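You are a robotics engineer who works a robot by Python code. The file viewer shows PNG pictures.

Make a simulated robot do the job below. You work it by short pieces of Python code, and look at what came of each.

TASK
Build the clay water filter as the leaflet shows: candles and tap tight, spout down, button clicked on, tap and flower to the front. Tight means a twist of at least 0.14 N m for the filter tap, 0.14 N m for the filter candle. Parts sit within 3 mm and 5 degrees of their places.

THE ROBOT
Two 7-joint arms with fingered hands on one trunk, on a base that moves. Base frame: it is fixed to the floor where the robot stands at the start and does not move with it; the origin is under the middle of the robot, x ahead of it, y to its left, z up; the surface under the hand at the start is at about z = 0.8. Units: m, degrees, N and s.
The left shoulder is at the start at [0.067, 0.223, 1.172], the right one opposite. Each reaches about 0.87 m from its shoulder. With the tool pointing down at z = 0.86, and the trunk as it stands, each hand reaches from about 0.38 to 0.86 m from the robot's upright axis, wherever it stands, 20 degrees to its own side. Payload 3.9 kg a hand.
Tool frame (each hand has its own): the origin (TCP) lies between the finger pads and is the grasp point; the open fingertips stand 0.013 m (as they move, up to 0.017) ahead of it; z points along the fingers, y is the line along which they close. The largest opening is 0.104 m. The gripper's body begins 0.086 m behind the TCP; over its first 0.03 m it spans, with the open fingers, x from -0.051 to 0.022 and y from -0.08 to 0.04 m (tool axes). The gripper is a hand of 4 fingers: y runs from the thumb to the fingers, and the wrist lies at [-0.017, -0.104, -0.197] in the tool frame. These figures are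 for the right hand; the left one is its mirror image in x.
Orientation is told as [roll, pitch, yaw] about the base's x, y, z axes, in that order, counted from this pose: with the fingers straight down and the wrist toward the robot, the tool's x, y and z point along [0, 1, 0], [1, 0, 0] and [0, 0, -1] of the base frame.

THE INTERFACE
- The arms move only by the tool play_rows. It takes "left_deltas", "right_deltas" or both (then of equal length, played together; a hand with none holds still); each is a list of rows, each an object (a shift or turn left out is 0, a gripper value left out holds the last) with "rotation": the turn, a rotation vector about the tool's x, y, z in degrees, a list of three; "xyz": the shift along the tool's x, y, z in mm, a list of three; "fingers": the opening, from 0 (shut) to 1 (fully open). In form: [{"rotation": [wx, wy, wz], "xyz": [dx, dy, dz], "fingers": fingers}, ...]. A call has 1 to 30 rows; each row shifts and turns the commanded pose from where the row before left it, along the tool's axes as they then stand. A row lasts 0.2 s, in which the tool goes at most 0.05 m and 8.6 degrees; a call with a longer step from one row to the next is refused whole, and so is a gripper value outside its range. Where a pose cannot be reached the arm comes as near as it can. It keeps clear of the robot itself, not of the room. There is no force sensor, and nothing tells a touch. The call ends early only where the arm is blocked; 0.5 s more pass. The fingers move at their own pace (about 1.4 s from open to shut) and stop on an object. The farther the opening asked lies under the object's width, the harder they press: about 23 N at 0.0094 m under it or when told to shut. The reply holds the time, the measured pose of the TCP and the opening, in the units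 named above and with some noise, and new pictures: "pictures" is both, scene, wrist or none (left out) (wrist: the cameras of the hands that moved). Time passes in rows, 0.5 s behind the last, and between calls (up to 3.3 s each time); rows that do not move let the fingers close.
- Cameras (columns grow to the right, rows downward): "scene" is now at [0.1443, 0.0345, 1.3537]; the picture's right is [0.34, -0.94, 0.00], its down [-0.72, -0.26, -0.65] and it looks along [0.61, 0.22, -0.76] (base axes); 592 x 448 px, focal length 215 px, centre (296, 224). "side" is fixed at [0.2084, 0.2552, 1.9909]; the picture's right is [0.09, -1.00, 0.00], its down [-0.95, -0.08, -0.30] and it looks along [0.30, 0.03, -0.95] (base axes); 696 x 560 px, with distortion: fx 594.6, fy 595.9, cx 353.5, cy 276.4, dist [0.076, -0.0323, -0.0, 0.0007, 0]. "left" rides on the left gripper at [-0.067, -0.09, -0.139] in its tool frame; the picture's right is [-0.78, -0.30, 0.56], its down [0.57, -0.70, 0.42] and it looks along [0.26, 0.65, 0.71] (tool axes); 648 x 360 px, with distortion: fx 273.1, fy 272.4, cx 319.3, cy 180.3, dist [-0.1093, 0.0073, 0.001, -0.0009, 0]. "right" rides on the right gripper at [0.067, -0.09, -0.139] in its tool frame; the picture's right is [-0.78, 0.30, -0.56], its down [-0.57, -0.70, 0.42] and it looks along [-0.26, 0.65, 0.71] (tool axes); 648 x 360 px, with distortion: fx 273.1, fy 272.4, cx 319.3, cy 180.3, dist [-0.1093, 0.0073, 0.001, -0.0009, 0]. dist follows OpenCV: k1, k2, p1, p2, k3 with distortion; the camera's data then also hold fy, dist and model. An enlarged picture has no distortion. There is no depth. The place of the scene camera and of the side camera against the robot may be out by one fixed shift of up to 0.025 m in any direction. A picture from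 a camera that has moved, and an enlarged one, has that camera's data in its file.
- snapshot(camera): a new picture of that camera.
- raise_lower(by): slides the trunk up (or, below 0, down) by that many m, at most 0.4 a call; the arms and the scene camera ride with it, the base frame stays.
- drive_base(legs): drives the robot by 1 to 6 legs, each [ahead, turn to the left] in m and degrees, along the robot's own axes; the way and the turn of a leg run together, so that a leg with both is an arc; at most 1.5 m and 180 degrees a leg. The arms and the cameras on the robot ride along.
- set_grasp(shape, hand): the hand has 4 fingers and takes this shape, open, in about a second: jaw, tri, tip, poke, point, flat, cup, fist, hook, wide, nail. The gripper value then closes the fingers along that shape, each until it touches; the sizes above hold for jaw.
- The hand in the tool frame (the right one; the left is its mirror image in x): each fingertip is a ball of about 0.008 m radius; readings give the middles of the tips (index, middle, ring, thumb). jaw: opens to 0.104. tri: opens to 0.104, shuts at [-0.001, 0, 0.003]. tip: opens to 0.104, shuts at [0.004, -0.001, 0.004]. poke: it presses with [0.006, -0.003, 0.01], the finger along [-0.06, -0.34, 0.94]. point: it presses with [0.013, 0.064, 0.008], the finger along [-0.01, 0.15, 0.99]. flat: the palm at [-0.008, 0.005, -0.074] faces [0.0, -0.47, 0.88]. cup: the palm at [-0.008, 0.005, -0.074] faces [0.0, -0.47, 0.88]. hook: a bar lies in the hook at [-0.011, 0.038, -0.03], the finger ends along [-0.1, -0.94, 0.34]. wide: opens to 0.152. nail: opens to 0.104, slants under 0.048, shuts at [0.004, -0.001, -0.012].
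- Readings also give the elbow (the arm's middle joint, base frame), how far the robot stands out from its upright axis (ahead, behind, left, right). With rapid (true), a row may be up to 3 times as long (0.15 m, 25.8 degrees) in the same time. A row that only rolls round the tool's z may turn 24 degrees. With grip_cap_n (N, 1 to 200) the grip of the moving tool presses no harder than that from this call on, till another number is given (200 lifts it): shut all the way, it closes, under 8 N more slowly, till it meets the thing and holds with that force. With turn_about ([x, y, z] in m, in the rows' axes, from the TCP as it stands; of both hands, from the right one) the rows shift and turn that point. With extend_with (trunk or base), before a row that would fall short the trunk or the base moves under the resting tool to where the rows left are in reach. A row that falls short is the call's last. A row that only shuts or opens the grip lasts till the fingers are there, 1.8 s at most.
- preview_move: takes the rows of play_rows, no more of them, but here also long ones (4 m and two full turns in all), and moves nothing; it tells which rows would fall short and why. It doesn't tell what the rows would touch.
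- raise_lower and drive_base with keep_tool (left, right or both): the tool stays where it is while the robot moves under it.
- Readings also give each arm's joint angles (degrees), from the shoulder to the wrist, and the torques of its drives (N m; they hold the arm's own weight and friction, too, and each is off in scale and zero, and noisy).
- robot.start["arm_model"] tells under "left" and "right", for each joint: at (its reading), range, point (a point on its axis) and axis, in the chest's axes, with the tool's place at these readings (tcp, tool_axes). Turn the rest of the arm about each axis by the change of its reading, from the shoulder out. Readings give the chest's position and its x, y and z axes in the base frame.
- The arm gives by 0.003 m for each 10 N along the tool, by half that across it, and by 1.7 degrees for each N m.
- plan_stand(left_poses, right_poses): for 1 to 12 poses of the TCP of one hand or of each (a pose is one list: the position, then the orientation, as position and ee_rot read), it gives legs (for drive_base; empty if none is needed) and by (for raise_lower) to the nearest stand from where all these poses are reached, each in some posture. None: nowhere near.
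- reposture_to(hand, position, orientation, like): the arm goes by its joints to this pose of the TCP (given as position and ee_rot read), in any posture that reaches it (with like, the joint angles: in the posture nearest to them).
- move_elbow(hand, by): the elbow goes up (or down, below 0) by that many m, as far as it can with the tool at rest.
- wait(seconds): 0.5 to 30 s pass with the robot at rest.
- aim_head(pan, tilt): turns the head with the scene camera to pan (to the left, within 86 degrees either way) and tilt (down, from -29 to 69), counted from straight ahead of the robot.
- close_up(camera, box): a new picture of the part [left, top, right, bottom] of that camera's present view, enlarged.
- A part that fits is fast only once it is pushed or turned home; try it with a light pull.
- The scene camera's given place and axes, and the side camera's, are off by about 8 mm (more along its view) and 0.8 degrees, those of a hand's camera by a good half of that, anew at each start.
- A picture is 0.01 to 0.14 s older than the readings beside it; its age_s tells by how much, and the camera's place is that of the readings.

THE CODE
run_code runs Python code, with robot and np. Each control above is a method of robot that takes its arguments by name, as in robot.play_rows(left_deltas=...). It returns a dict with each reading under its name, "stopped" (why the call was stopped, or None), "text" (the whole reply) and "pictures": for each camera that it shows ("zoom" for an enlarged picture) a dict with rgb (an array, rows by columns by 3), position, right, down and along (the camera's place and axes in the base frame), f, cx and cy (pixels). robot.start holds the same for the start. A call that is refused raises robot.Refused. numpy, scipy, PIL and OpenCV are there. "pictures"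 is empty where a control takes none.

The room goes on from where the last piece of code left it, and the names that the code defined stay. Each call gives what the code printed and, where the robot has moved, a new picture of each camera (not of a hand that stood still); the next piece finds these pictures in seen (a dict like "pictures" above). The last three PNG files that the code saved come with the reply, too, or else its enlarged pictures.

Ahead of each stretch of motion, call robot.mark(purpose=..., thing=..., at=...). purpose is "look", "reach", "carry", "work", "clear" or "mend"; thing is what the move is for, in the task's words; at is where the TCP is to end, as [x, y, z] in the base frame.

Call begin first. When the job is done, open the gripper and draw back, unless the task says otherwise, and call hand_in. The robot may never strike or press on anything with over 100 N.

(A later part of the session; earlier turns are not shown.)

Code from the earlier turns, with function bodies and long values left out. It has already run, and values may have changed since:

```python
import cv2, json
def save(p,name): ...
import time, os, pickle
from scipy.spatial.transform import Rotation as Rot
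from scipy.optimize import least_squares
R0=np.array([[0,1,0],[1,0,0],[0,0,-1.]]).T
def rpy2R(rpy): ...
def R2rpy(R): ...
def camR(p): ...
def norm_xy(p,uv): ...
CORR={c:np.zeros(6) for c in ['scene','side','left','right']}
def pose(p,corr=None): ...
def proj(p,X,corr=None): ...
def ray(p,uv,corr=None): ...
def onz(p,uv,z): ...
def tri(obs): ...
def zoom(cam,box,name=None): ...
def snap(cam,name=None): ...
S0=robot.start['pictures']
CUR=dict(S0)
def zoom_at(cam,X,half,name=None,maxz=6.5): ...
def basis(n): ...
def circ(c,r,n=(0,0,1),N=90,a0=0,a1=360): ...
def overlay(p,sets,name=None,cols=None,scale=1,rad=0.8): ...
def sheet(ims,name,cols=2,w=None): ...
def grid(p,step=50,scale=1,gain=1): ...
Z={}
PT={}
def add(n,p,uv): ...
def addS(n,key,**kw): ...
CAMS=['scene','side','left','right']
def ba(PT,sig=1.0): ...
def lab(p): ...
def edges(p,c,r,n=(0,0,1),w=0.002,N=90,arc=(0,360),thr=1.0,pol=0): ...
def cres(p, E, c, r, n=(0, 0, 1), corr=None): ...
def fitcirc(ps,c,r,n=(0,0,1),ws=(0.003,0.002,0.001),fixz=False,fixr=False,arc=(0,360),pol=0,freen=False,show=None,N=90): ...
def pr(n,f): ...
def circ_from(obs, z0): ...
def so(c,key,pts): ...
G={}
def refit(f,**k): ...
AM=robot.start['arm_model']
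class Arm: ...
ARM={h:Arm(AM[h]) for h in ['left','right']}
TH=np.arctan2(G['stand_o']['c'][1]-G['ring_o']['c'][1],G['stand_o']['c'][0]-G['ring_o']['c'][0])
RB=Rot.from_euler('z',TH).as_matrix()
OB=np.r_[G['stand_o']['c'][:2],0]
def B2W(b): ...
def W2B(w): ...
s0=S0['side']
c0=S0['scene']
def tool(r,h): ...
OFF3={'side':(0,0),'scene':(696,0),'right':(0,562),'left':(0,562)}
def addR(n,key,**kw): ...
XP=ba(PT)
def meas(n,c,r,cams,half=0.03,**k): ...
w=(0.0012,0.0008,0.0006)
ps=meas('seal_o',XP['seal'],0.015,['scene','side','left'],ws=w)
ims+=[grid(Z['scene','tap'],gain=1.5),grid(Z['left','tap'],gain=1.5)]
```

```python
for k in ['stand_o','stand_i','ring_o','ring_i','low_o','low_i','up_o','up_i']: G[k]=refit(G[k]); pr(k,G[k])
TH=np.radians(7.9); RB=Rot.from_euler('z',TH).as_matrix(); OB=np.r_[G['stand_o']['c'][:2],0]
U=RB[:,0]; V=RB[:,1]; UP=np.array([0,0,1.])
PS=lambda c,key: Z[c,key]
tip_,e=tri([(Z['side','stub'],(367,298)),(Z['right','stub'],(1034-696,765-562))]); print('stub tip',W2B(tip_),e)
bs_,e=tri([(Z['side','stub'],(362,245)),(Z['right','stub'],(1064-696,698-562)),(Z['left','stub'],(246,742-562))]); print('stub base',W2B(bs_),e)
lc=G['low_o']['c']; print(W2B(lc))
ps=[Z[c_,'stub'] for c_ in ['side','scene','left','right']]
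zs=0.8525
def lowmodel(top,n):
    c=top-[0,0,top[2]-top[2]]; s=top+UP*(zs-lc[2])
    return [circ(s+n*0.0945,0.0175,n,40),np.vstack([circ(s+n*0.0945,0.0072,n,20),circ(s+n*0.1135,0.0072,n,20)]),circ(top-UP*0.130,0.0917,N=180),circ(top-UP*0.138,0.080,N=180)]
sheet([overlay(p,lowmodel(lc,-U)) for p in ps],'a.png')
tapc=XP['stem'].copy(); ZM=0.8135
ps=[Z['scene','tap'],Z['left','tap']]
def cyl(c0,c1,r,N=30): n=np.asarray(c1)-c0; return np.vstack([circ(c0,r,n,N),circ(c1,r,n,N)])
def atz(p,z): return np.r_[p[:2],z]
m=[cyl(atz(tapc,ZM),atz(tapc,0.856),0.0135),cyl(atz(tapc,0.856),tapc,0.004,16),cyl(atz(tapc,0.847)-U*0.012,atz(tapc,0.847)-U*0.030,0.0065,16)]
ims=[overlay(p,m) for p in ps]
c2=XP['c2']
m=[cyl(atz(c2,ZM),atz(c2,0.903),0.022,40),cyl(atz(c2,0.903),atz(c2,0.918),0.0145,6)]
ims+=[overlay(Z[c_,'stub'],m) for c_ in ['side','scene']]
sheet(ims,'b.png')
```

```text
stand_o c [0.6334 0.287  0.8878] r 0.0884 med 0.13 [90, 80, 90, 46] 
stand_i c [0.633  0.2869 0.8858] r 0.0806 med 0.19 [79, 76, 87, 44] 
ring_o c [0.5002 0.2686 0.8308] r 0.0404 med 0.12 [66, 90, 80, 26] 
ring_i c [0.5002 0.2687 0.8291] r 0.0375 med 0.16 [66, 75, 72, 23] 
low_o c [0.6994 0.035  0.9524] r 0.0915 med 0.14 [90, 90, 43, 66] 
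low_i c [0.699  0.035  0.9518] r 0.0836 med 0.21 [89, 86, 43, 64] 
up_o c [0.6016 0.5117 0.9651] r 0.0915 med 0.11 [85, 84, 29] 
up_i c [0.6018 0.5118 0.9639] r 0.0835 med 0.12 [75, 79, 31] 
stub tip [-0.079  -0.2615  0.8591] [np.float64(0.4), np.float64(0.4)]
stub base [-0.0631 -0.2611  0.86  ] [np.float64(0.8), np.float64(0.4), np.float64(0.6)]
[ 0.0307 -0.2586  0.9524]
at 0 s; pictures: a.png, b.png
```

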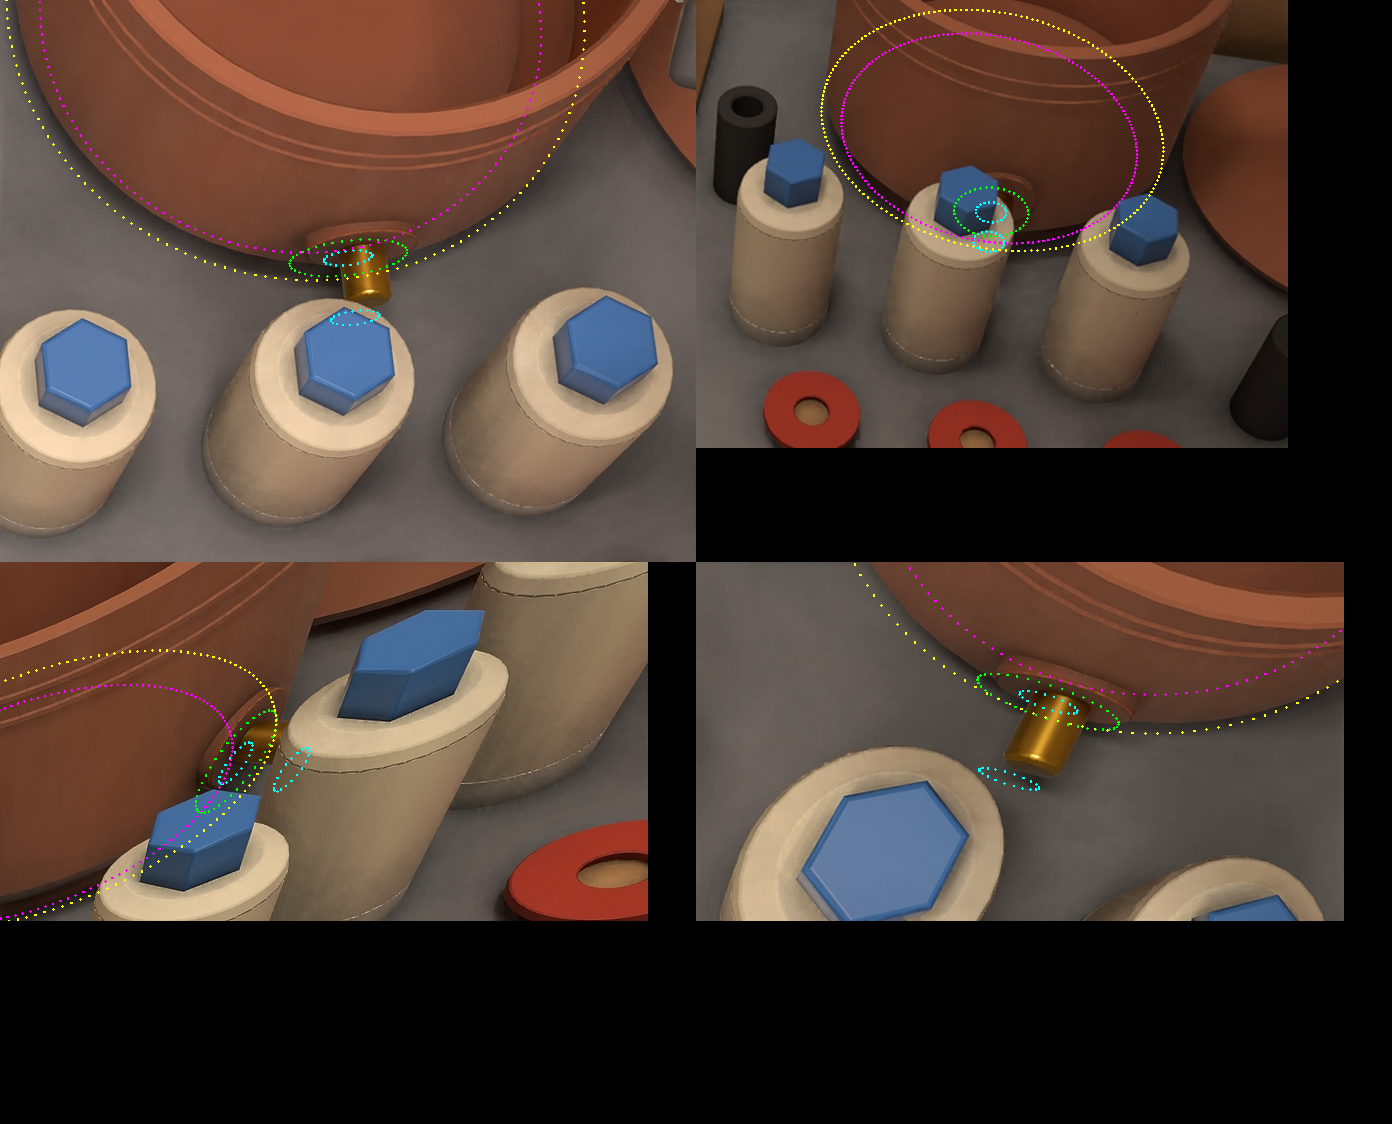

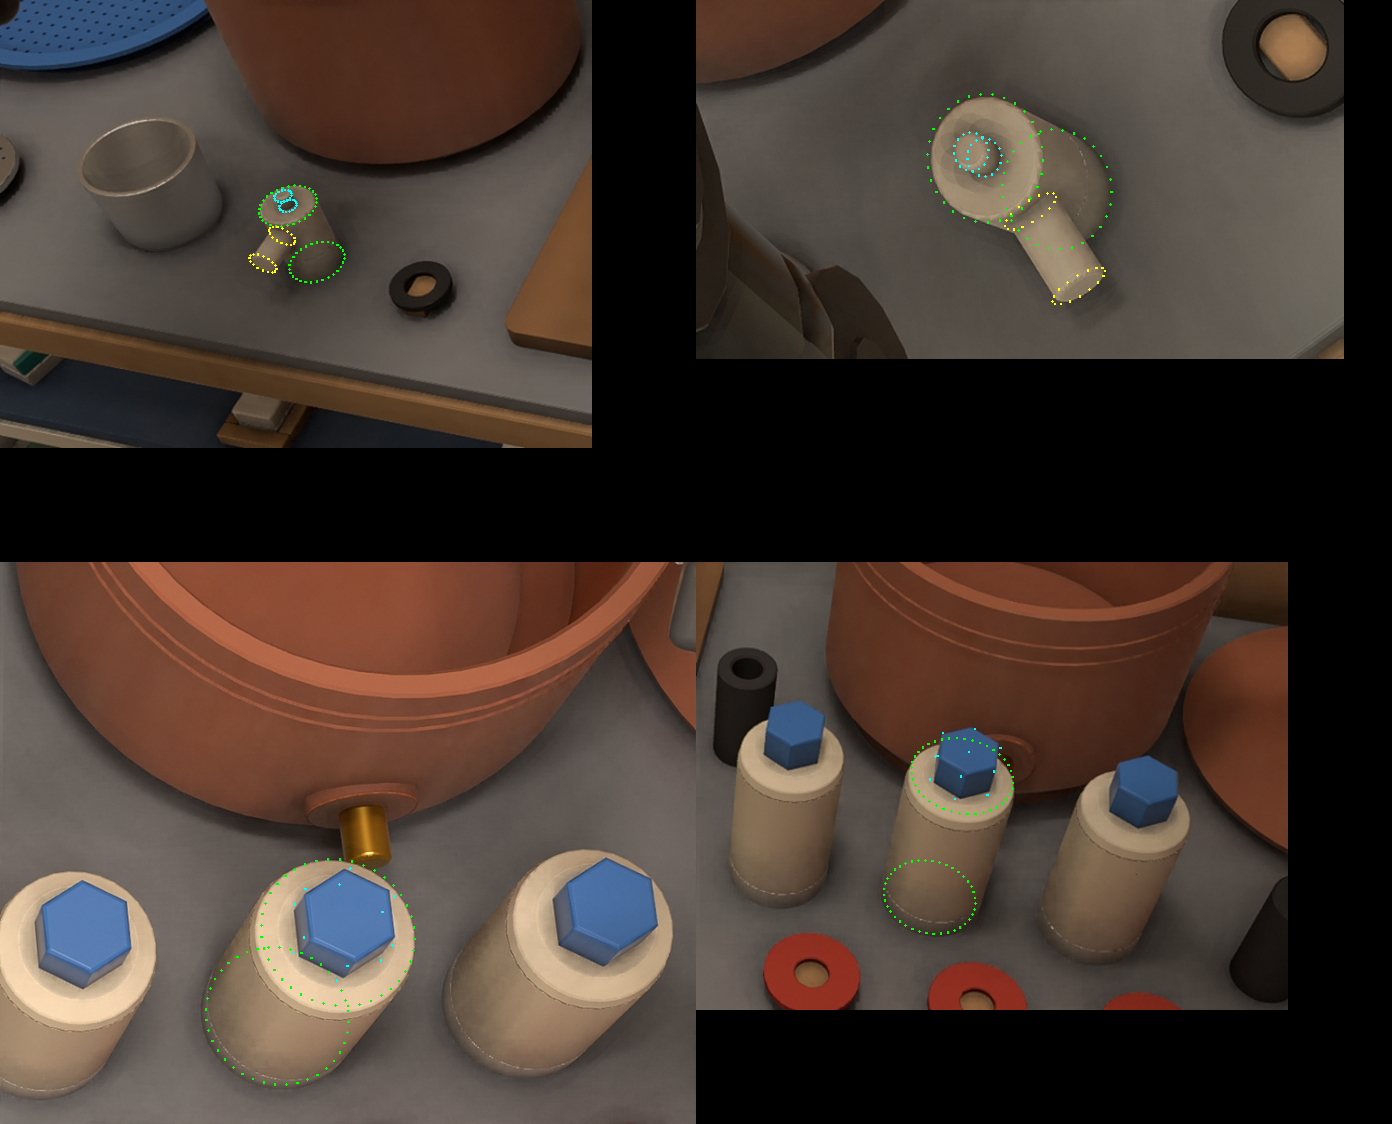

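```python
def Rz(a): return Rot.from_euler('z',a,degrees=True).as_matrix()
def Rzy(z,y):
    z=np.array(z,float); z/=np.linalg.norm(z); y=np.array(y,float); y-=z*(y@z); y/=np.linalg.norm(y); return np.stack([np.cross(y,z),y,z],1)
def dirv(a): return np.array([np.cos(np.radians(a)),np.sin(np.radians(a)),0])
def Rdown(yaw): return Rz(yaw)@R0
def tochest(p,R,st):
    Rs=Rz(st[2]); return (np.array(p)-[st[0],st[1],1.1718+st[3]])@Rs, Rs.T@R
rng=np.random.default_rng(0)
def allik(h,p,R,st,n=12):
    a=ARM[h]; pc,Rc=tochest(p,R,st); out=[]
    for k in range(n):
        q0=a.rng[:,0]+(a.rng[:,1]-a.rng[:,0])*rng.uniform(.15,.85,7)
        q,e=a.ik(pc,Rc,q0,it=50)
        if e<1e-3:
            q2,e2=a.ik(pc,Rc,q,it=30,null=0.3)
            if e2<1e-3: q=q2
            out.append((a.margin(q),q))
    out.sort(key=lambda x:-x[0]); return out
def wristdist(h,p,R,st):
    pc,Rc=tochest(p,R,st); s=1 if h=='left' else -1
    return np.linalg.norm(pc+Rc@[0.017*s,-0.104,-0.197]-[0.067,0.223*s,0])
def rimpose(c,az,z,r=0.0877): return np.r_[np.array(c[:2])+r*dirv(az)[:2],z],Rdown(az+180)
POSES=[('lowpick','left',*rimpose((0.031,-0.259),90,0.927),0),('lowpick','right',*rimpose((0.031,-0.259),270,0.927),0),
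('lowput','left',*rimpose((0,0),90,1.0),0),('lowput','right',*rimpose((0,0),270,1.0),0),
('uppick','left',*rimpose((0,0.227),45,0.94),0.1),('uppick','right',*rimpose((0,0.227),225,0.94),0.1),
('upput','left',*rimpose((0,0),135,1.16),0.1),('upput','right',*rimpose((0,0),315,1.16),0.1),
('btn','left',np.array([-0.155,0.546,0.822]),Rdown(0),0.0),('tray','right',np.array([-0.13,-0.51,0.822]),Rdown(0),0.0),
('lid','right',np.array([0.02,-0.45,0.855]),Rdown(0),0.15)]
for a in [-20,0,45,90,135,180]:
    y=np.array([0,-np.cos(np.radians(a)),-np.sin(np.radians(a))])
    POSES.append(('tap%d'%a,'left',np.array([-0.125,0,0.9285]),Rzy([1,0,0],y),0.1))
t0=time.time()
for st in [(-0.667,-0.197,-7.9),(-0.60,-0.15,15),(-0.60,0,0),(-0.66,0,0),(-0.55,0,0)]:
    print(st)
    for n,h,p,R,dz in POSES:
        o=allik(h,p,R,(*st,dz),8)
        print('   %-8s %-5s d=%.2f'%(n,h,wristdist(h,p,R,(*st,dz))), ('m=%.0f'%o[0][0],np.degrees(o[0][1]).round()) if o else 'X')
print(time.time()-t0)
```

```text
(-0.667, -0.197, -7.9)
   lowpick  left  d=0.63 ('m=35', array([ 72.,  38., -66.,  37., -60.,  72., 101.]))
   lowpick  right d=0.68 X
   lowput   left  d=0.61 ('m=35', array([  88.,   71., -112.,   48.,  -20.,   80.,   77.]))
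   lowput   right d=0.69 X
   uppick   left  d=0.80 X
   uppick   right d=0.73 X
   upput    left  d=0.47 ('m=35', array([ 25.,  72.,  -1., 109.,  87., -80.,  -7.]))
   upput    right d=0.84 X
   btn      left  d=0.65 X
   tray     right d=0.44 ('m=40', array([  66.,   76.,  -85.,   99., -120.,   36., -132.]))
   lid      right d=0.61 ('m=51', array([ 46.,  28., -59.,  58.,  33., -40.,  42.]))
   tap-20   left  d=0.45 ('m=43', array([-23.,  29., -16., 100.,  -4.,  35., -49.]))
   tap0     left  d=0.42 ('m=42', array([  45.,   80., -105.,   99.,  -96.,  -61.,   82.]))
   tap45    left  d=0.36 ('m=31', array([ -2.,  77., -47., 113., -64., -21.,  -1.]))
   tap90    left  d=0.35 ('m=22', array([  -8.,   54.,  -41.,  122.,  -22.,  -56., -100.]))
   tap135   left  d=0.39 ('m=20', array([-20.,   9., -13., 124., 135.,  59.,   5.]))
   tap180   left  d=0.45 ('m=29', array([ -4.,  31., -38., 111., 111.,  86.,   2.]))
(-0.6, -0.15, 15)
   lowpick  left  d=0.66 ('m=23', array([ 86.,   0., -58.,  35., 103., -72., -61.]))
   lowpick  right d=0.54 ('m=47', array([ 52.,  82., -65.,  73., -45.,  68.,  93.]))
   lowput   left  d=0.62 ('m=38', array([  93.,   41., -103.,   47.,  -25.,   77.,   85.]))
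   lowput   right d=0.52 ('m=49', array([ 88.,  64., -92.,  81., -45.,  52., 123.]))
   uppick   left  d=0.80 X
   uppick   right d=0.57 ('m=37', array([ 65.,  14., -74.,  77.,  36., -58.,  55.]))
   upput    left  d=0.48 ('m=34', array([ 60.,  55., -39., 110.,  84., -74.,   2.]))
   upput    right d=0.67 ('m=8', array([  94.,   20.,  -51.,   20.,  109., -107.,  -93.]))
   btn      left  d=0.60 ('m=63', array([ 25.,  65., -20.,  65.,  85., -52., -29.]))
   tray     right d=0.34 ('m=21', array([  21.,  123.,  -65.,  122., -143.,   15.,  -97.]))
   lid      right d=0.49 ('m=49', array([ 21.,  80., -66.,  95.,  15., -27.,  88.]))
   tap-20   left  d=0.45 ('m=37', array([  26.,   52.,  -71.,   93., -127.,  -44.,  102.]))
   tap0     left  d=0.42 ('m=41', array([-14.,  18., -29.,  98., -56.,  29., -28.]))
   tap45    left  d=0.37 ('m=30', array([ 37.,  58., -88., 114., -45., -30., -24.]))
   tap90    left  d=0.38 ('m=26', array([ 37.,  45., -89., 118., -18., -67., -86.]))
   tap135   left  d=0.43 ('m=24', array([  -3.,   11.,  -56.,   98.,  -61.,  -69., -148.]))
   tap180   left  d=0.49 ('m=16', array([-20.,  -7., -42., 102.,  74.,  55.,  -1.]))
(-0.6, 0, 0)
   lowpick  left  d=0.65 ('m=27', array([ 79.,   4., -53.,  45.,  89., -67., -44.]))
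   lowpick  right d=0.63 ('m=33', array([ 72.,  63., -71.,  56., 130., -82., -87.]))
   lowput   left  d=0.55 ('m=50', array([ 91.,  58., -97.,  73., -35.,  61., 105.]))
   lowput   right d=0.55 ('m=37', array([ 66.,  49., -52.,  68., -71.,  78., 117.]))
   uppick   left  d=0.71 X
   uppick   right d=0.53 ('m=42', array([ 58.,  19., -72.,  91.,  36., -59.,  42.]))
   upput    left  d=0.42 ('m=21', array([ 55.,  57., -38., 123.,  71., -77.,  25.]))
   upput    right d=0.69 X
   btn      left  d=0.46 ('m=38', array([ -9.,  32.,  29., 106.,  46., -75., -17.]))
   tray     right d=0.45 ('m=40', array([ 44., 107., -94.,  99., -23.,   6., 124.]))
   lid      right d=0.58 ('m=60', array([ 46.,  69., -87.,  74.,  50., -14.,  52.]))
   tap-20   left  d=0.44 ('m=49', array([ 34.,  44., -92.,  95., -93., -62.,  69.]))
   tap0     left  d=0.41 ('m=42', array([ 42.,  48., -99., 102., -78., -56.,  45.]))
   tap45    left  d=0.37 ('m=30', array([  3.,  32., -62., 114., -39., -42., -63.]))
   tap90    left  d=0.40 ('m=35', array([  12.,   21.,  -70.,  109.,  -34.,  -79., -101.]))
   tap135   left  d=0.47 ('m=21', array([ -6.,  -2., -50., 107., 113.,  83.,  18.]))
   tap180   left  d=0.53 ('m=19', array([ -1.,  -4., -55.,  90.,  86.,  92.,  -3.]))
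(-0.66, 0, 0)
   lowpick  left  d=0.71 X
   lowpick  right d=0.68 X
   lowput   left  d=0.61 ('m=38', array([ 78.,  42., -69.,  46., -57.,  77., 104.]))
   lowput   right d=0.61 ('m=45', array([  92.,   45., -102.,   51.,  -27.,   68.,   97.]))
   uppick   left  d=0.76 X
   uppick   right d=0.57 ('m=41', array([ 71.,  18., -80.,  78.,  50., -47.,  41.]))
   upput    left  d=0.48 ('m=35', array([ 59.,  49., -38., 109.,  70., -78.,  17.]))
   upput    right d=0.75 X
   btn      left  d=0.50 ('m=46', array([-11.,  67.,   3.,  98.,  64., -48.,   4.]))
   tray     right d=0.49 ('m=45', array([ -6.,  65.,  -2.,  99.,  58., -50.,  10.]))
   lid      right d=0.63 ('m=48', array([ 32.,  35., -15.,  50.,  44., -43.,  -5.]))
   tap-20   left  d=0.47 ('m=39', array([  -4.,   22.,  -46.,  105.,   49.,   19., -112.]))
   tap0     left  d=0.44 ('m=50', array([  19.,   41.,  -63.,   94., -100.,  -28.,   51.]))
   tap45    left  d=0.41 ('m=36', array([ 15.,  34., -64., 108., -31., -41., -59.]))
   tap90    left  d=0.43 ('m=36', array([ 30.,  26., -76., 104., -19., -79., -91.]))
   tap135   left  d=0.50 ('m=14', array([  82.,   11., -122.,   97.,   34., -101.,  -77.]))
   tap180   left  d=0.56 ('m=18', array([ 10.,  -5., -51.,  82.,  94.,  91.,  -2.]))
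(-0.55, 0, 0)
   lowpick  left  d=0.61 ('m=33', array([ 72.,  10., -51.,  45., -91.,  68., 127.]))
   lowpick  right d=0.58 ('m=36', array([ 64.,  73., -79.,  59., -41.,  79.,  78.]))
   lowput   left  d=0.50 ('m=47', array([ 69.,  61., -64.,  84., -61.,  68., 120.]))
   lowput   right d=0.50 ('m=38', array([ 59.,  54., -46.,  83., -74.,  77., 124.]))
   uppick   left  d=0.66 ('m=5', array([ 78.,  14., 118.,  32.,  95., 110.,  12.]))
   uppick   right d=0.49 ('m=39', array([ 47.,  16., -66., 100.,  26., -68.,  40.]))
   upput    left  d=0.38 ('m=9', array([ 59.,  69., -44., 135.,  76., -69.,  34.]))
   upput    right d=0.64 ('m=8', array([  88.,   32.,  -56.,   51.,  120., -107.,  -88.]))
   btn      left  d=0.43 ('m=31', array([-19.,  31.,  32., 113.,  50., -74., -18.]))
   tray     right d=0.42 ('m=20', array([  -1.,   12.,   55.,  103., -144.,   87.,  132.]))
   lid      right d=0.54 ('m=59', array([  9.,  60., -31.,  85.,  45., -34.,  24.]))
   tap-20   left  d=0.41 ('m=31', array([-33.,   8., -40., 105., -19.,  27., -68.]))
   tap0     left  d=0.38 ('m=29', array([  53.,   44., -118.,  108.,  -71.,  -73.,   44.]))
   tap45    left  d=0.34 ('m=25', array([ -0.,  36., -68., 119., -47., -45., -57.]))
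   tap90    left  d=0.38 ('m=31', array([  8.,  23., -76., 113., -39., -83., -98.]))
   tap135   left  d=0.45 ('m=25', array([  -6.,    2.,  -64.,   92.,  -69.,  -89., -138.]))
   tap180   left  d=0.51 ('m=20', array([ -7.,  -1., -61.,  96.,  84.,  95.,  -3.]))
8.511793613433838
at 0 s; pictures: none, as the robot has not moved
```

```python
LAST=dict(robot.start)
def rotvec(R): return Rot.from_matrix(R).as_rotvec(degrees=True)
def deltas(p0,R0_,poses):
    rows=[]; p,R=np.array(p0,float),R0_
    for q in poses:
        p1,R1=np.array(q[0],float),q[1]
        row={'rotation':[float(x) for x in rotvec(R.T@R1)],'xyz':[float(x) for x in R.T@(p1-p)*1000]}
        if len(q)>2 and q[2] is not None: row['fingers']=float(np.clip(q[2],0,1))
        rows.append(row); p,R=p1,R1
    return rows
def virt(p,R,st):
    # bench-frame pose as it would lie in the start base frame if the robot stood at st
    pc,Rc=tochest(p,R,st); return pc+[0,0,1.1718],Rc
st=(-0.57,0.0,0,0.0)
for h,az in [('left',90),('right',270)]:
    seq=[virt(*rimpose((0.031,-0.259),az,1.05),st),virt(*rimpose((0.031,-0.259),az,0.927),st),virt(*rimpose((0.031,-0.259),az,1.02),st),virt(*rimpose((0,0),az,1.02),st),virt(*rimpose((0,0),az,0.995),st)]
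    r=robot.preview_move(**{h+'_deltas':deltas(*tool(LAST,h),seq)}); print(r.keys()); print(r['text'])
```

```text
dict_keys(['stopped', 'text', 'left hand would fall short', 'left fingertips at the last pose, as now bent (base frame)', 'pictures'])
left hand would fall short: row 1, 2, 3, 4 (row 1: the arm would meet the other arm; short by 0.134 m and 19.0 degrees; another posture of the arm reaches the last pose; with extend_with the robot looks for a place from which the rows are in reach)
left fingertips at the last pose, as now bent (base frame): [[0.558, 0.029, 0.992], [0.581, 0.028, 0.991], [0.605, 0.028, 0.995], [0.57, 0.148, 0.994]]
dict_keys(['stopped', 'text', 'right hand would fall short', 'right fingertips at the last pose, as now bent (base frame)', 'pictures'])
right hand would fall short: row 1, 2, 3, 4, 5 (row 1: joint 7 at its end (1 is at the shoulder); short by 0.22 m and 59.0 degrees; another posture of the arm reaches the last pose; with extend_with the robot looks for a place from which the rows are in reach)
right fingertips at the last pose, as now bent (base frame): [[0.558, -0.029, 0.991], [0.581, -0.028, 0.99], [0.605, -0.029, 0.994], [0.57, -0.148, 0.993]]
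at 0 s; pictures: scene, side
```

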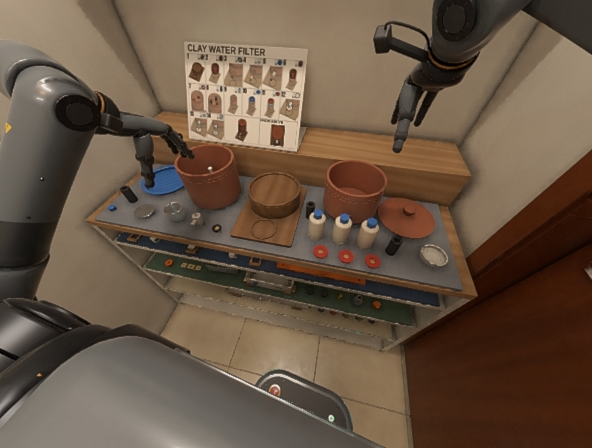

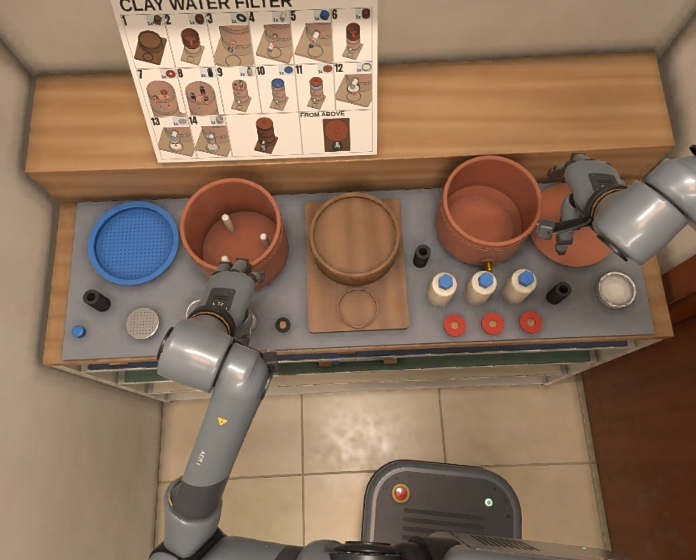

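```python
for k in range(4):
    r=robot.snapshot(camera='right'); p=r['pictures']['right']; print(list(r.keys()),p['position'],p['along'])
print(r['text'])
import inspect
print([m for m in dir(robot) if not m.startswith('_')])
sheet([grid(zoom('side',[480,280,696,560]),gain=1.5),grid(zoom('side',[0,200,260,560]),gain=1.3),grid(snap('scene'),gain=1.5)],'a.png')
```

```text
['stopped', 'text', 'taken', 'pictures'] [0.508  0.0427 1.2899] [ 0.6478 -0.2652 -0.7141]
['stopped', 'text', 'taken', 'pictures'] [0.508  0.0427 1.2899] [ 0.6478 -0.2652 -0.7141]
['stopped', 'text', 'taken', 'pictures'] [0.508  0.0427 1.2899] [ 0.6478 -0.2652 -0.7141]
['stopped', 'text', 'taken', 'pictures'] [0.508  0.0427 1.2899] [ 0.6478 -0.2652 -0.7141]
taken
['Refused', 'start']
at 0 s; pictures: a.png
```

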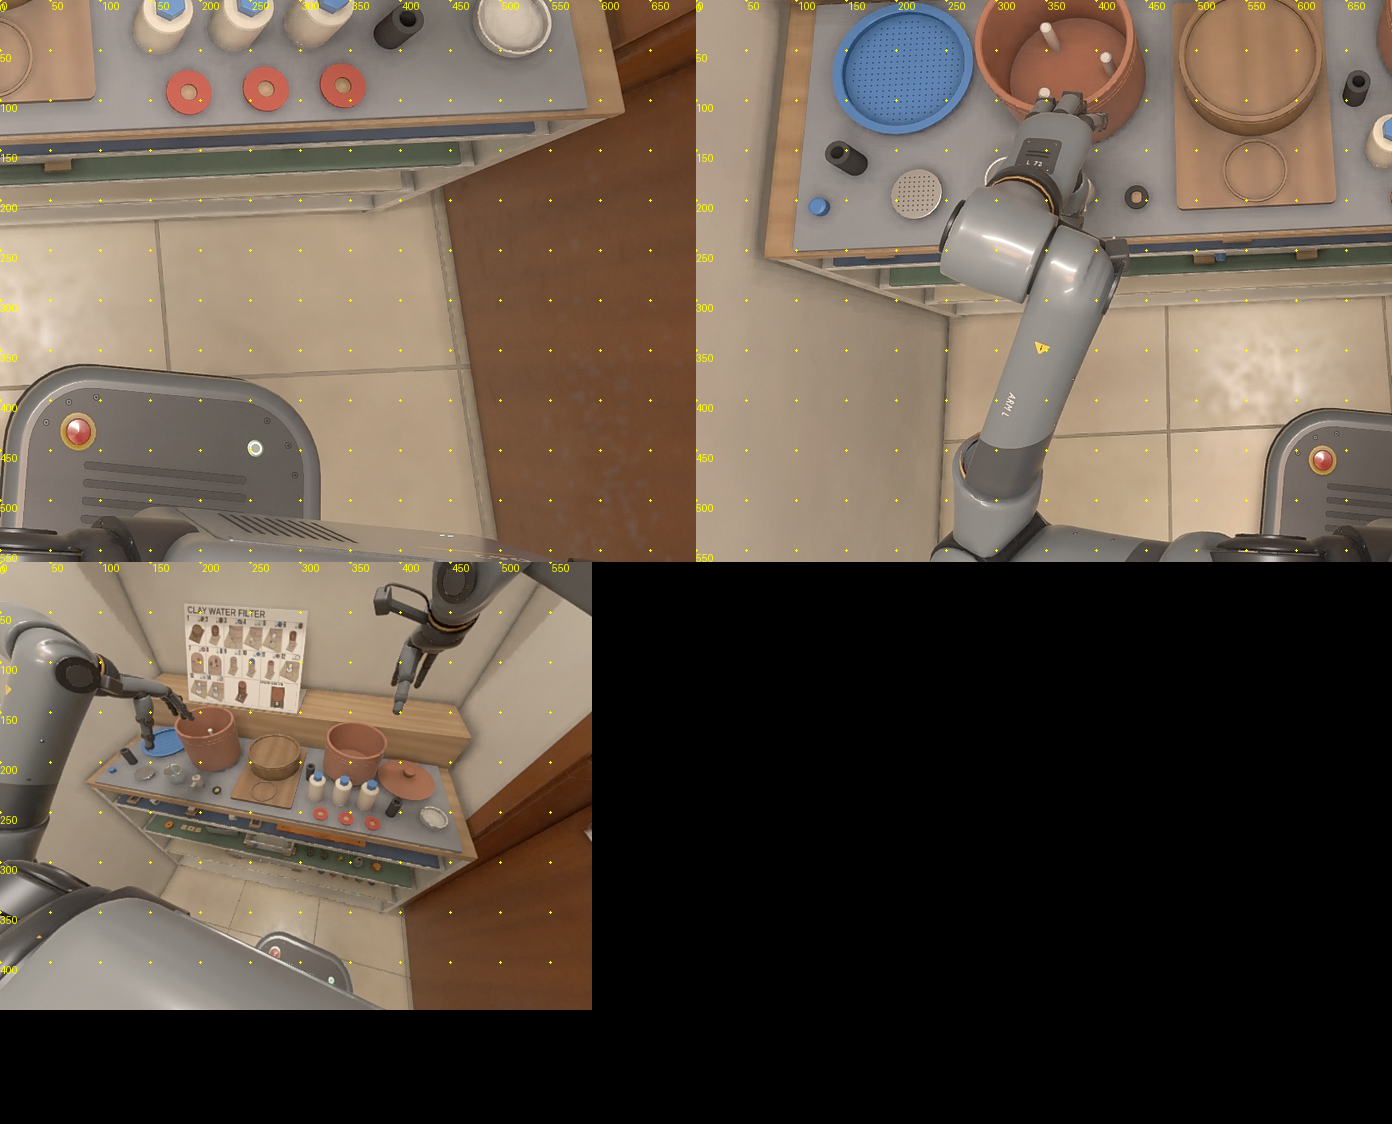

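```python
def Rx(a): return Rot.from_euler('x',a,degrees=True).as_matrix()
def Ry(a): return Rot.from_euler('y',a,degrees=True).as_matrix()
SG={'left':1,'right':-1}
def rimpose(h,c,az,z,beta=0,gam=0,r=0.0877):
    # beta: wrist toward the index side; gam: wrist more upright
    return np.r_[np.array(c[:2])+r*dirv(az)[:2],z],Rdown(az+180)@Ry(SG[h]*beta)@Rx(gam)
def branchik(h,p,R,st,n=8,seed=None):
    a=ARM[h]; pc,Rc=tochest(p,R,st); best=None
    for k in range(n):
        q0=np.radians([40,40,-50,80,70,-70,0])+rng.normal(0,0.5,7)*(k>0) if seed is None else seed
        q,e=a.ik(pc,Rc,q0,it=50,null=0.3)
        if e<1e-3 and q[5]<0 and (best is None or a.margin(q)>best[0]): best=(a.margin(q),q)
    return best
p,R=rimpose('right',(0,0),270,1.0,20,10); print(p+R@[-0.017,-0.104,-0.197])
for st in [(-0.57,0,0),(-0.56,-0.05,5),(-0.56,-0.08,10),(-0.55,0,5),(-0.58,0.03,0)]:
    print(st)
    for n,h,args,dz in [('lowpick','left',((0.031,-0.259),90,0.927,15,0),0),('lowpick','right',((0.031,-0.259),270,0.927,15,0),0),
      ('lowput','left',((0,0),90,1.0,15,0),0),('lowput','right',((0,0),270,1.0,15,0),0),
      ('uppick','left',((0,0.227),50,0.94,20,8),0.0),('uppick','right',((0,0.227),230,0.94,20,8),0.0),
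      ('upput','left',((0,0),140,1.16,20,8),0.15),('upput','right',((0,0),320,1.16,20,8),0.15)]:
        p,R=rimpose(h,*args); o=branchik(h,p,R,(*st,dz))
        print('   %-8s %-5s d=%.2f'%(n,h,wristdist(h,p,R,(*st,dz))), ('m=%.0f'%o[0],np.degrees(o[1]).round()) if o else 'X')
```

```text
[-0.0566 -0.1559  1.2051]
(-0.57, 0, 0)
   lowpick  left  d=0.58 ('m=47', array([ 84.,  24., -79.,  81.,  86., -43., -21.]))
   lowpick  right d=0.55 ('m=44', array([ 41.,  74., -35.,  87., 114., -71., -82.]))
   lowput   left  d=0.47 ('m=32', array([ 43.,  46., -27., 112.,  80., -80., -39.]))
   lowput   right d=0.47 ('m=32', array([ 45.,  49., -29., 112.,  82., -78., -38.]))
   uppick   left  d=0.59 ('m=27', array([  58.,   63.,  -46.,   75.,  114.,  -88., -114.]))
   uppick   right d=0.51 ('m=34', array([ 78.,  18., -76.,  99.,  44., -81.,  44.]))
   upput    left  d=0.38 ('m=13', array([ 60.,  51., -55., 131.,  48., -94.,  38.]))
   upput    right d=0.60 ('m=32', array([  81.,   44.,  -61.,   73.,  118.,  -83., -100.]))
(-0.56, -0.05, 5)
   lowpick  left  d=0.57 ('m=44', array([ 72.,  21., -65.,  84.,  75., -55., -27.]))
   lowpick  right d=0.51 ('m=45', array([ 24.,  76., -19.,  99., 108., -69., -73.]))
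   lowput   left  d=0.48 ('m=34', array([ 45.,  46., -27., 110.,  84., -81., -45.]))
   lowput   right d=0.45 ('m=27', array([ 39.,  43., -24., 117.,  73., -82., -32.]))
   uppick   left  d=0.61 ('m=27', array([  70.,   60.,  -62.,   64.,  122.,  -88., -123.]))
   uppick   right d=0.52 ('m=42', array([ 94.,  19., -90.,  97.,  56., -71.,  57.]))
   upput    left  d=0.37 ('m=11', array([ 57.,  53., -52., 133.,  49., -91.,  32.]))
   upput    right d=0.58 ('m=30', array([ 72.,  45., -49.,  82., 108., -85., -90.]))
(-0.56, -0.08, 10)
   lowpick  left  d=0.57 ('m=43', array([ 76.,  20., -69.,  82.,  82., -52., -32.]))
   lowpick  right d=0.48 ('m=39', array([ 25.,  92., -29., 105., 121., -55., -75.]))
   lowput   left  d=0.50 ('m=39', array([ 53.,  49., -36., 105.,  92., -76., -49.]))
   lowput   right d=0.43 ('m=24', array([ 34.,  38., -18., 120.,  66., -88., -30.]))
   uppick   left  d=0.64 ('m=21', array([  73.,   49.,  -59.,   50.,  116.,  -94., -129.]))
   uppick   right d=0.53 ('m=38', array([ 88.,  19., -85.,  95.,  52., -77.,  56.]))
   upput    left  d=0.38 ('m=14', array([ 55.,  48., -50., 130.,  48., -91.,  25.]))
   upput    right d=0.56 ('m=40', array([ 79.,  54., -63.,  86., 119., -75., -90.]))
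(-0.55, 0, 5)
   lowpick  left  d=0.58 ('m=40', array([ 83.,  17., -77.,  79.,  83., -45., -21.]))
   lowpick  right d=0.52 ('m=44', array([ 20.,  79., -15.,  95., 113., -71., -80.]))
   lowput   left  d=0.47 ('m=32', array([ 46.,  39., -29., 112.,  77., -82., -39.]))
   lowput   right d=0.43 ('m=23', array([ 32.,  45., -15., 121.,  76., -86., -37.]))
   uppick   left  d=0.59 ('m=32', array([  69.,   62.,  -63.,   75.,  122.,  -83., -116.]))
   uppick   right d=0.48 ('m=33', array([ 80.,  26., -80., 108.,  46., -82.,  52.]))
   upput    left  d=0.38 ('m=14', array([ 59.,  42., -55., 130.,  44., -97.,  36.]))
   upput    right d=0.56 ('m=32', array([ 71.,  54., -52.,  87., 114., -83., -93.]))
(-0.58, 0.03, 0)
   lowpick  left  d=0.60 ('m=39', array([ 81.,  16., -73.,  71.,  82., -47., -25.]))
   lowpick  right d=0.57 ('m=43', array([ 48.,  75., -43.,  79., 120., -72., -89.]))
   lowput   left  d=0.48 ('m=35', array([ 51.,  48., -36., 109.,  82., -74., -36.]))
   lowput   right d=0.48 ('m=34', array([ 48.,  57., -33., 110.,  90., -72., -43.]))
   uppick   left  d=0.59 ('m=36', array([  73.,   65.,  -70.,   73.,  127.,  -79., -116.]))
   uppick   right d=0.49 ('m=40', array([ 84.,  26., -83., 104.,  49., -74.,  47.]))
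   upput    left  d=0.40 ('m=18', array([ 64.,  45., -58., 126.,  47., -94.,  39.]))
   upput    right d=0.61 ('m=23', array([  73.,   41.,  -47.,   71.,  108.,  -92., -101.]))
at 0 s; pictures: none, as the robot has not moved
```

```python
from scipy.spatial.transform import Slerp
def pose(p,corr=None):
    c=(corr or CORR)[p['cam']]; R=RB.T@camR(p)
    return R@Rot.from_rotvec(c[:3]).as_matrix(), W2B(p['position'])+R@c[3:6]
for n in XP: XP[n]=W2B(XP[n])
for n in G: G[n]['c']=W2B(G[n]['c'])
U,V,UP=np.eye(3)
def rd_tool(r,h): return W2B(r[h+'_position']),RB.T@rpy2R(r[h+'_ee_rot'])
CT={'left':[],'right':[]}   # samples of the camera's pose in the tool frame
def ct_add(r,h,pic):
    p,R=rd_tool(r,h); CT[h].append((R.T@(W2B(pic['position'])-p),R.T@RB.T@camR(pic)))
def ct(h):
    M=np.diag([-1.,1,1]); o='left' if h=='right' else 'right'
    t=np.mean([a for a,_ in CT[h]]+[M@a for a,_ in CT[o]],0); R=np.mean([b for _,b in CT[h]]+[M@b@M for _,b in CT[o]],0); U_,_,V_=np.linalg.svd(R); return t,U_@V_
def camtool(pic):
    t,Rc=ct(pic['cam']); R=RB.T@camR(pic)@Rc.T; return W2B(pic['position'])-R@t,R
for h in CT: ct_add(robot.start,h,S0[h])
print(ct('right'))
ST={h:camtool(S0[h]) for h in CT}; CMD=dict(ST); FING={'left':1.0,'right':1.0}; HIST=[]
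def desc(R):
    return 'z %s y %s'%(R[:,2].round(3),R[:,1].round(3))
def after(r,hands=('left','right'),quiet=False):
    global LAST
    LAST=r; HIST.append({k:v for k,v in r.items() if k!='pictures'})
    for c in CAMS: CUR[c]=snap(c) if c!='side' else CUR['side']
    for h in CT:
        ct_add(r,h,CUR[h]); ST[h]=camtool(CUR[h])
    if quiet: return
    print('t',r['t'],'stopped',r['stopped'],'chest z',r['chest position'][2])
    for k in r:
        if k not in robot.start: print('  ',k,r[k])
    for h in hands:
        print(' ',h,ST[h][0],desc(ST[h][1]),'open %.4f'%r[h+'_opening'],'| err mm',((ST[h][0]-CMD[h][0])*1000).round(1),'deg',rotvec(ST[h][1]@CMD[h][1].T).round(2))
        print('     q',r[h+'_joint angles'],'elbow',W2B(r[h+'_elbow']).round(3),'tau',r[h+'_joint torques'])
def plan(wps,v=0.2,w=36,tau=0.5,start=None,T=None):
    # wps: hand -> list of (p,R[,f]); returns hand -> list of poses, one a row
    hs=list(wps); n=len(wps[hs[0]]); v=np.broadcast_to(v,n); w=np.broadcast_to(w,n); K={}
    for h in hs:
        p,R=(start or CMD)[h]; f=FING[h]; L=[(p,R,f)]
        for q in wps[h]:
            p=p if q[0] is None else np.array(q[0],float); R=R if q[1] is None else q[1]; f=f if len(q)<3 or q[2] is None else q[2]; L.append((p,R,f))
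        K[h]=L
    d=[max(max(np.linalg.norm(K[h][i+1][0]-K[h][i][0])/v[i],np.linalg.norm(rotvec(K[h][i][1].T@K[h][i+1][1]))/w[i],abs(K[h][i+1][2]-K[h][i][2])*1.4,0.02) for h in hs) for i in range(n)]
    if T is not None: d=[max(a,b or 0) for a,b in zip(d,T)]
    N=int(np.ceil((sum(d)+tau)/0.2-1e-6)); tk=np.r_[0,np.cumsum(d)]*(N*0.2-tau)/sum(d); out={}
    for h in hs:
        P=np.array([k[0] for k in K[h]]); Fv=[k[2] for k in K[h]]; S=Slerp(tk,Rot.from_matrix([k[1] for k in K[h]])); L=[]
        for j in range(1,N+1):
            ts=np.clip(j*0.2-np.linspace(0,tau,21),0,tk[-1])
            L.append((np.array([np.interp(ts,tk,P[:,a]).mean() for a in range(3)]),S(ts).mean().as_matrix(),float(np.interp(ts,tk,Fv).mean())))
        out[h]=L
    return out
def rows_of(P,start=None,fing=True):
    out={}
    for h in P:
        rows=deltas(*(start or CMD)[h],P[h]); f=FING[h]
        for row in rows:
            if 'fingers' in row:
                if abs(row['fingers']-f)<1e-6 or not fing: del row['fingers']
                else: f=row['fingers']
        out[h+'_deltas']=rows
    return out
def preview(P):
    n=len(next(iter(P.values()))); k=-(-n//30); Q={h:P[h][k-1::k]+([P[h][-1]] if n%k else []) for h in P}
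    r=robot.preview_move(**rows_of(Q)); txt='\n'.join(l for l in r['text'].split('\n') if 'fingertips' not in l); return txt
def run(P,purpose=None,thing=None,quiet=False,**kw):
    if purpose: robot.mark(purpose=purpose,thing=thing,at=[float(x) for x in B2W(next(iter(P.values()))[-1][0])])
    n=len(next(iter(P.values()))); k=-(-n//30); m=-(-n//k)
    for i in range(0,n,m):
        Q={h:P[h][i:i+m] for h in P}; r=robot.play_rows(**rows_of(Q),**kw)
        for h in Q:
            CMD[h]=Q[h][-1][:2]
            if len(Q[h][-1])>2 and Q[h][-1][2] is not None: FING[h]=Q[h][-1][2]
        if r['stopped']: print('STOPPED',r['text']); break
    after(r,list(P),quiet); return r
def resync(*hs):
    for h in hs or CT: CMD[h]=ST[h]
def stance(r=None):
    x=(r or LAST)['robot x, y, heading']; b=W2B([x[0],x[1],0]); return (b[0],b[1],x[2]-7.9,(r or LAST)['chest position'][2]-1.1718)
def simdrive(legs,s):
    out=[np.array(s[:3],float)]
    for d,a in legs:
        for k in range(50):
            x=out[-1].copy(); x[:2]+=d/50*dirv(x[2]+a/100)[:2]; x[2]+=a/50; out.append(x)
    return np.array(out)
s0=(-0.6667,-0.1974,-7.9)
f=lambda x: simdrive([[0,x[0]],[x[1],-26],[0.012,26+7.9-x[0]]],s0)[-1][:2]-[-0.585,0]
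x=least_squares(f,[88,0.2]).x; LEGS=[[0,x[0]],[x[1],-26],[0.012,26+7.9-x[0]]]; print(LEGS)
T_=simdrive(LEGS,s0)
for n,pt in [('right fingers',(0.675,-0.02)),('right elbow',(0.38,-0.41)),('left hand tucked',(0.50,0.22)),('left elbow',(0.15,0.48))]:
    X=np.array([t[:2]+Rz(t[2])[:2,:2]@pt for t in T_]); print(n,X.min(0),X.max(0))
```

```text
(array([ 0.0668, -0.0891, -0.1394]), array([[-0.7773, -0.5702, -0.266 ],
       [ 0.2949, -0.7036,  0.6465],
       [-0.5558,  0.424 ,  0.7151]]))
[[0, np.float64(90.45472190832733)], [np.float64(0.20661461082511776), -26], [0.012, np.float64(-56.55472190832733)]]
right fingers [-0.5594 -0.31  ] [0.09   0.5468]
right elbow [-0.3467 -0.6557] [-0.0348  0.1263]
left hand tucked [-0.8201 -0.0482] [-0.085  0.533]
left elbow [-1.1232  0.0135] [-0.435   0.5024]
at 0 s; pictures: none, as the robot has not moved
```

```python
robot.mark(purpose='look',thing='free floor beside and behind the robot',at=LAST['left_position'])
r=robot.aim_head(pan=84,tilt=40); after(r)
p=CUR['scene']
gs=[np.array([[u,v,0] for v in np.arange(-0.6,0.631,0.02)]) for u in (-0.7,-1.0,-1.3)]
wall=np.array([[u,0.63,0] for u in np.arange(-1.6,-0.2,0.02)])
def front(p,X): R,t=pose(p); return X[(X-t)@R[:,2]>0.05]
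overlay(p,[front(p,g) for g in gs+[wall]],'a.png',scale=2,rad=1.5)
```

```text
t 1.7 stopped None chest z 1.1718
  left [-0.1898  0.1777  1.0695] z [ 0.001  0.    -1.   ] y [ 0.99  -0.139  0.001] open 0.1037 | err mm [-0.  -0.  -0.2] deg [-0.01  0.01 -0.01]
     q [-8.3, 56.0, 39.1, 134.7, 67.3, -98.2, 18.0] elbow [-0.542  0.263  1.028] tau [5.65, 9.99, 5.53, 2.09, -0.55, 0.68, 0.17]
  right [-0.0786 -0.303   1.1506] z [ 0.001 -0.001 -1.   ] y [ 0.991 -0.135  0.001] open 0.1037 | err mm [-0.1  0.1 -0. ] deg [ 0.  0. -0.]
     q [92.2, 50.0, -57.2, 87.1, -110.7, 88.9, -125.6] elbow [-0.369 -0.582  1.259] tau [18.92, 4.37, 8.12, -0.2, -0.07, -0.71, 0.03]
at 2 s; pictures: scene, side, a.png
```

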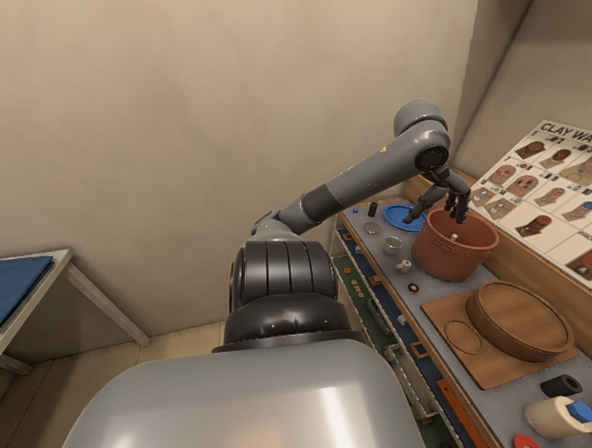

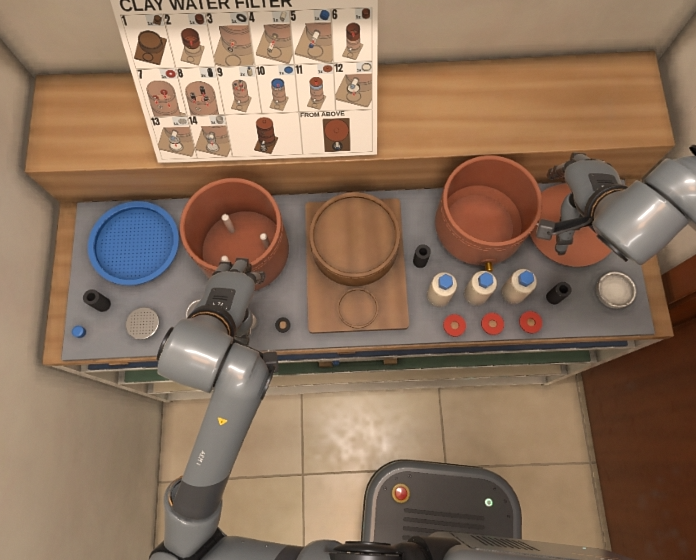

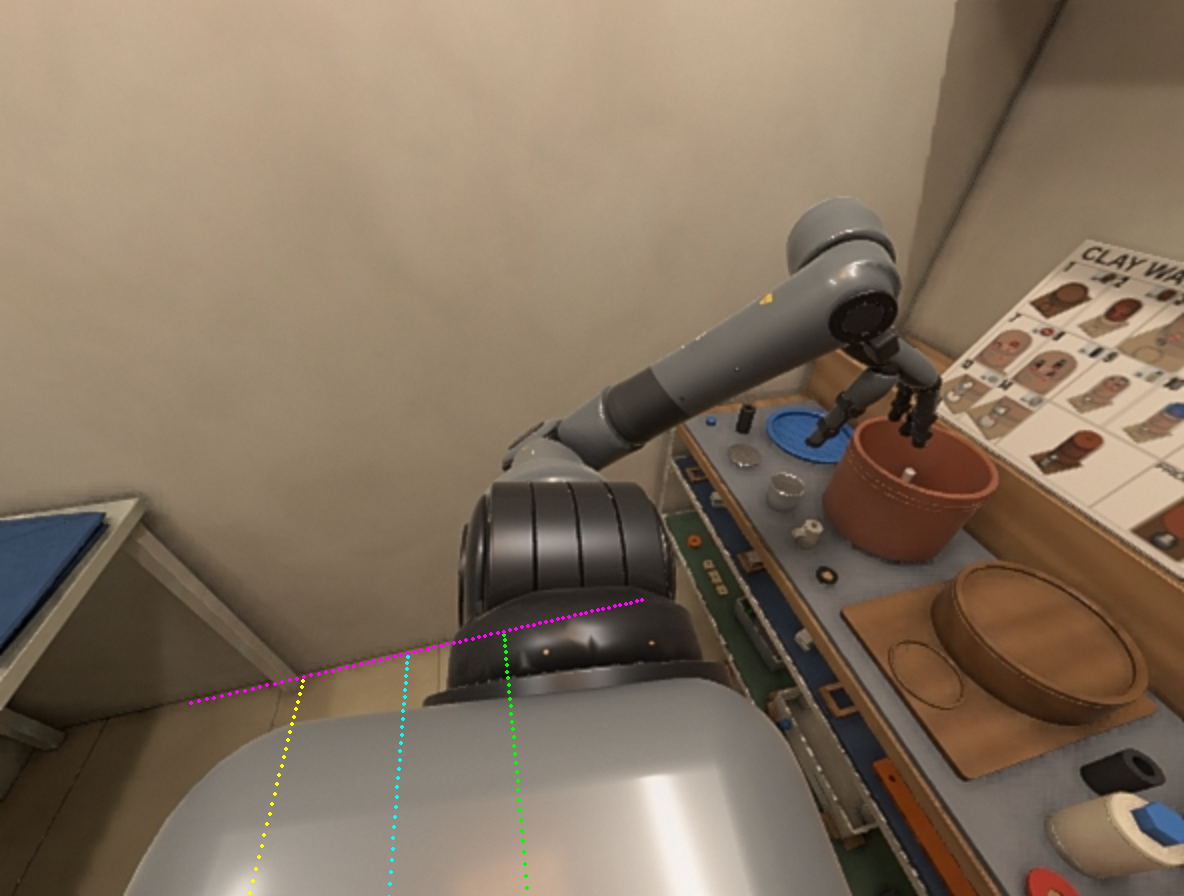

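```python
Rl=Rz(-7.9)@Rdown(-65)@Ry(12)
P=plan({'left':[((-0.20,-0.05,1.08),Rl,0.5)]})
print(len(P['left']),preview(P))
r=run(P,'reach','lower pot')
```

```text
12 every row is in reach
t 4.6 stopped None chest z 1.1718
   left joints allow a turn about the tool's z of [190.0, 0.0]
  left [-0.2017 -0.0503  1.0804] z [ 0.2    0.063 -0.978] y [ 0.29  -0.957 -0.002] open 0.0519 | err mm [-1.7 -0.3  0.4] deg [ 0.13 -0.04 -0.22]
     q [16.9, 62.9, 10.6, 141.5, 88.8, -89.0, -11.5] elbow [-0.44   0.252  1.063] tau [8.37, 6.91, 5.86, 0.38, -0.5, 0.75, 0.13]
at 5 s; pictures: scene, left, side
```

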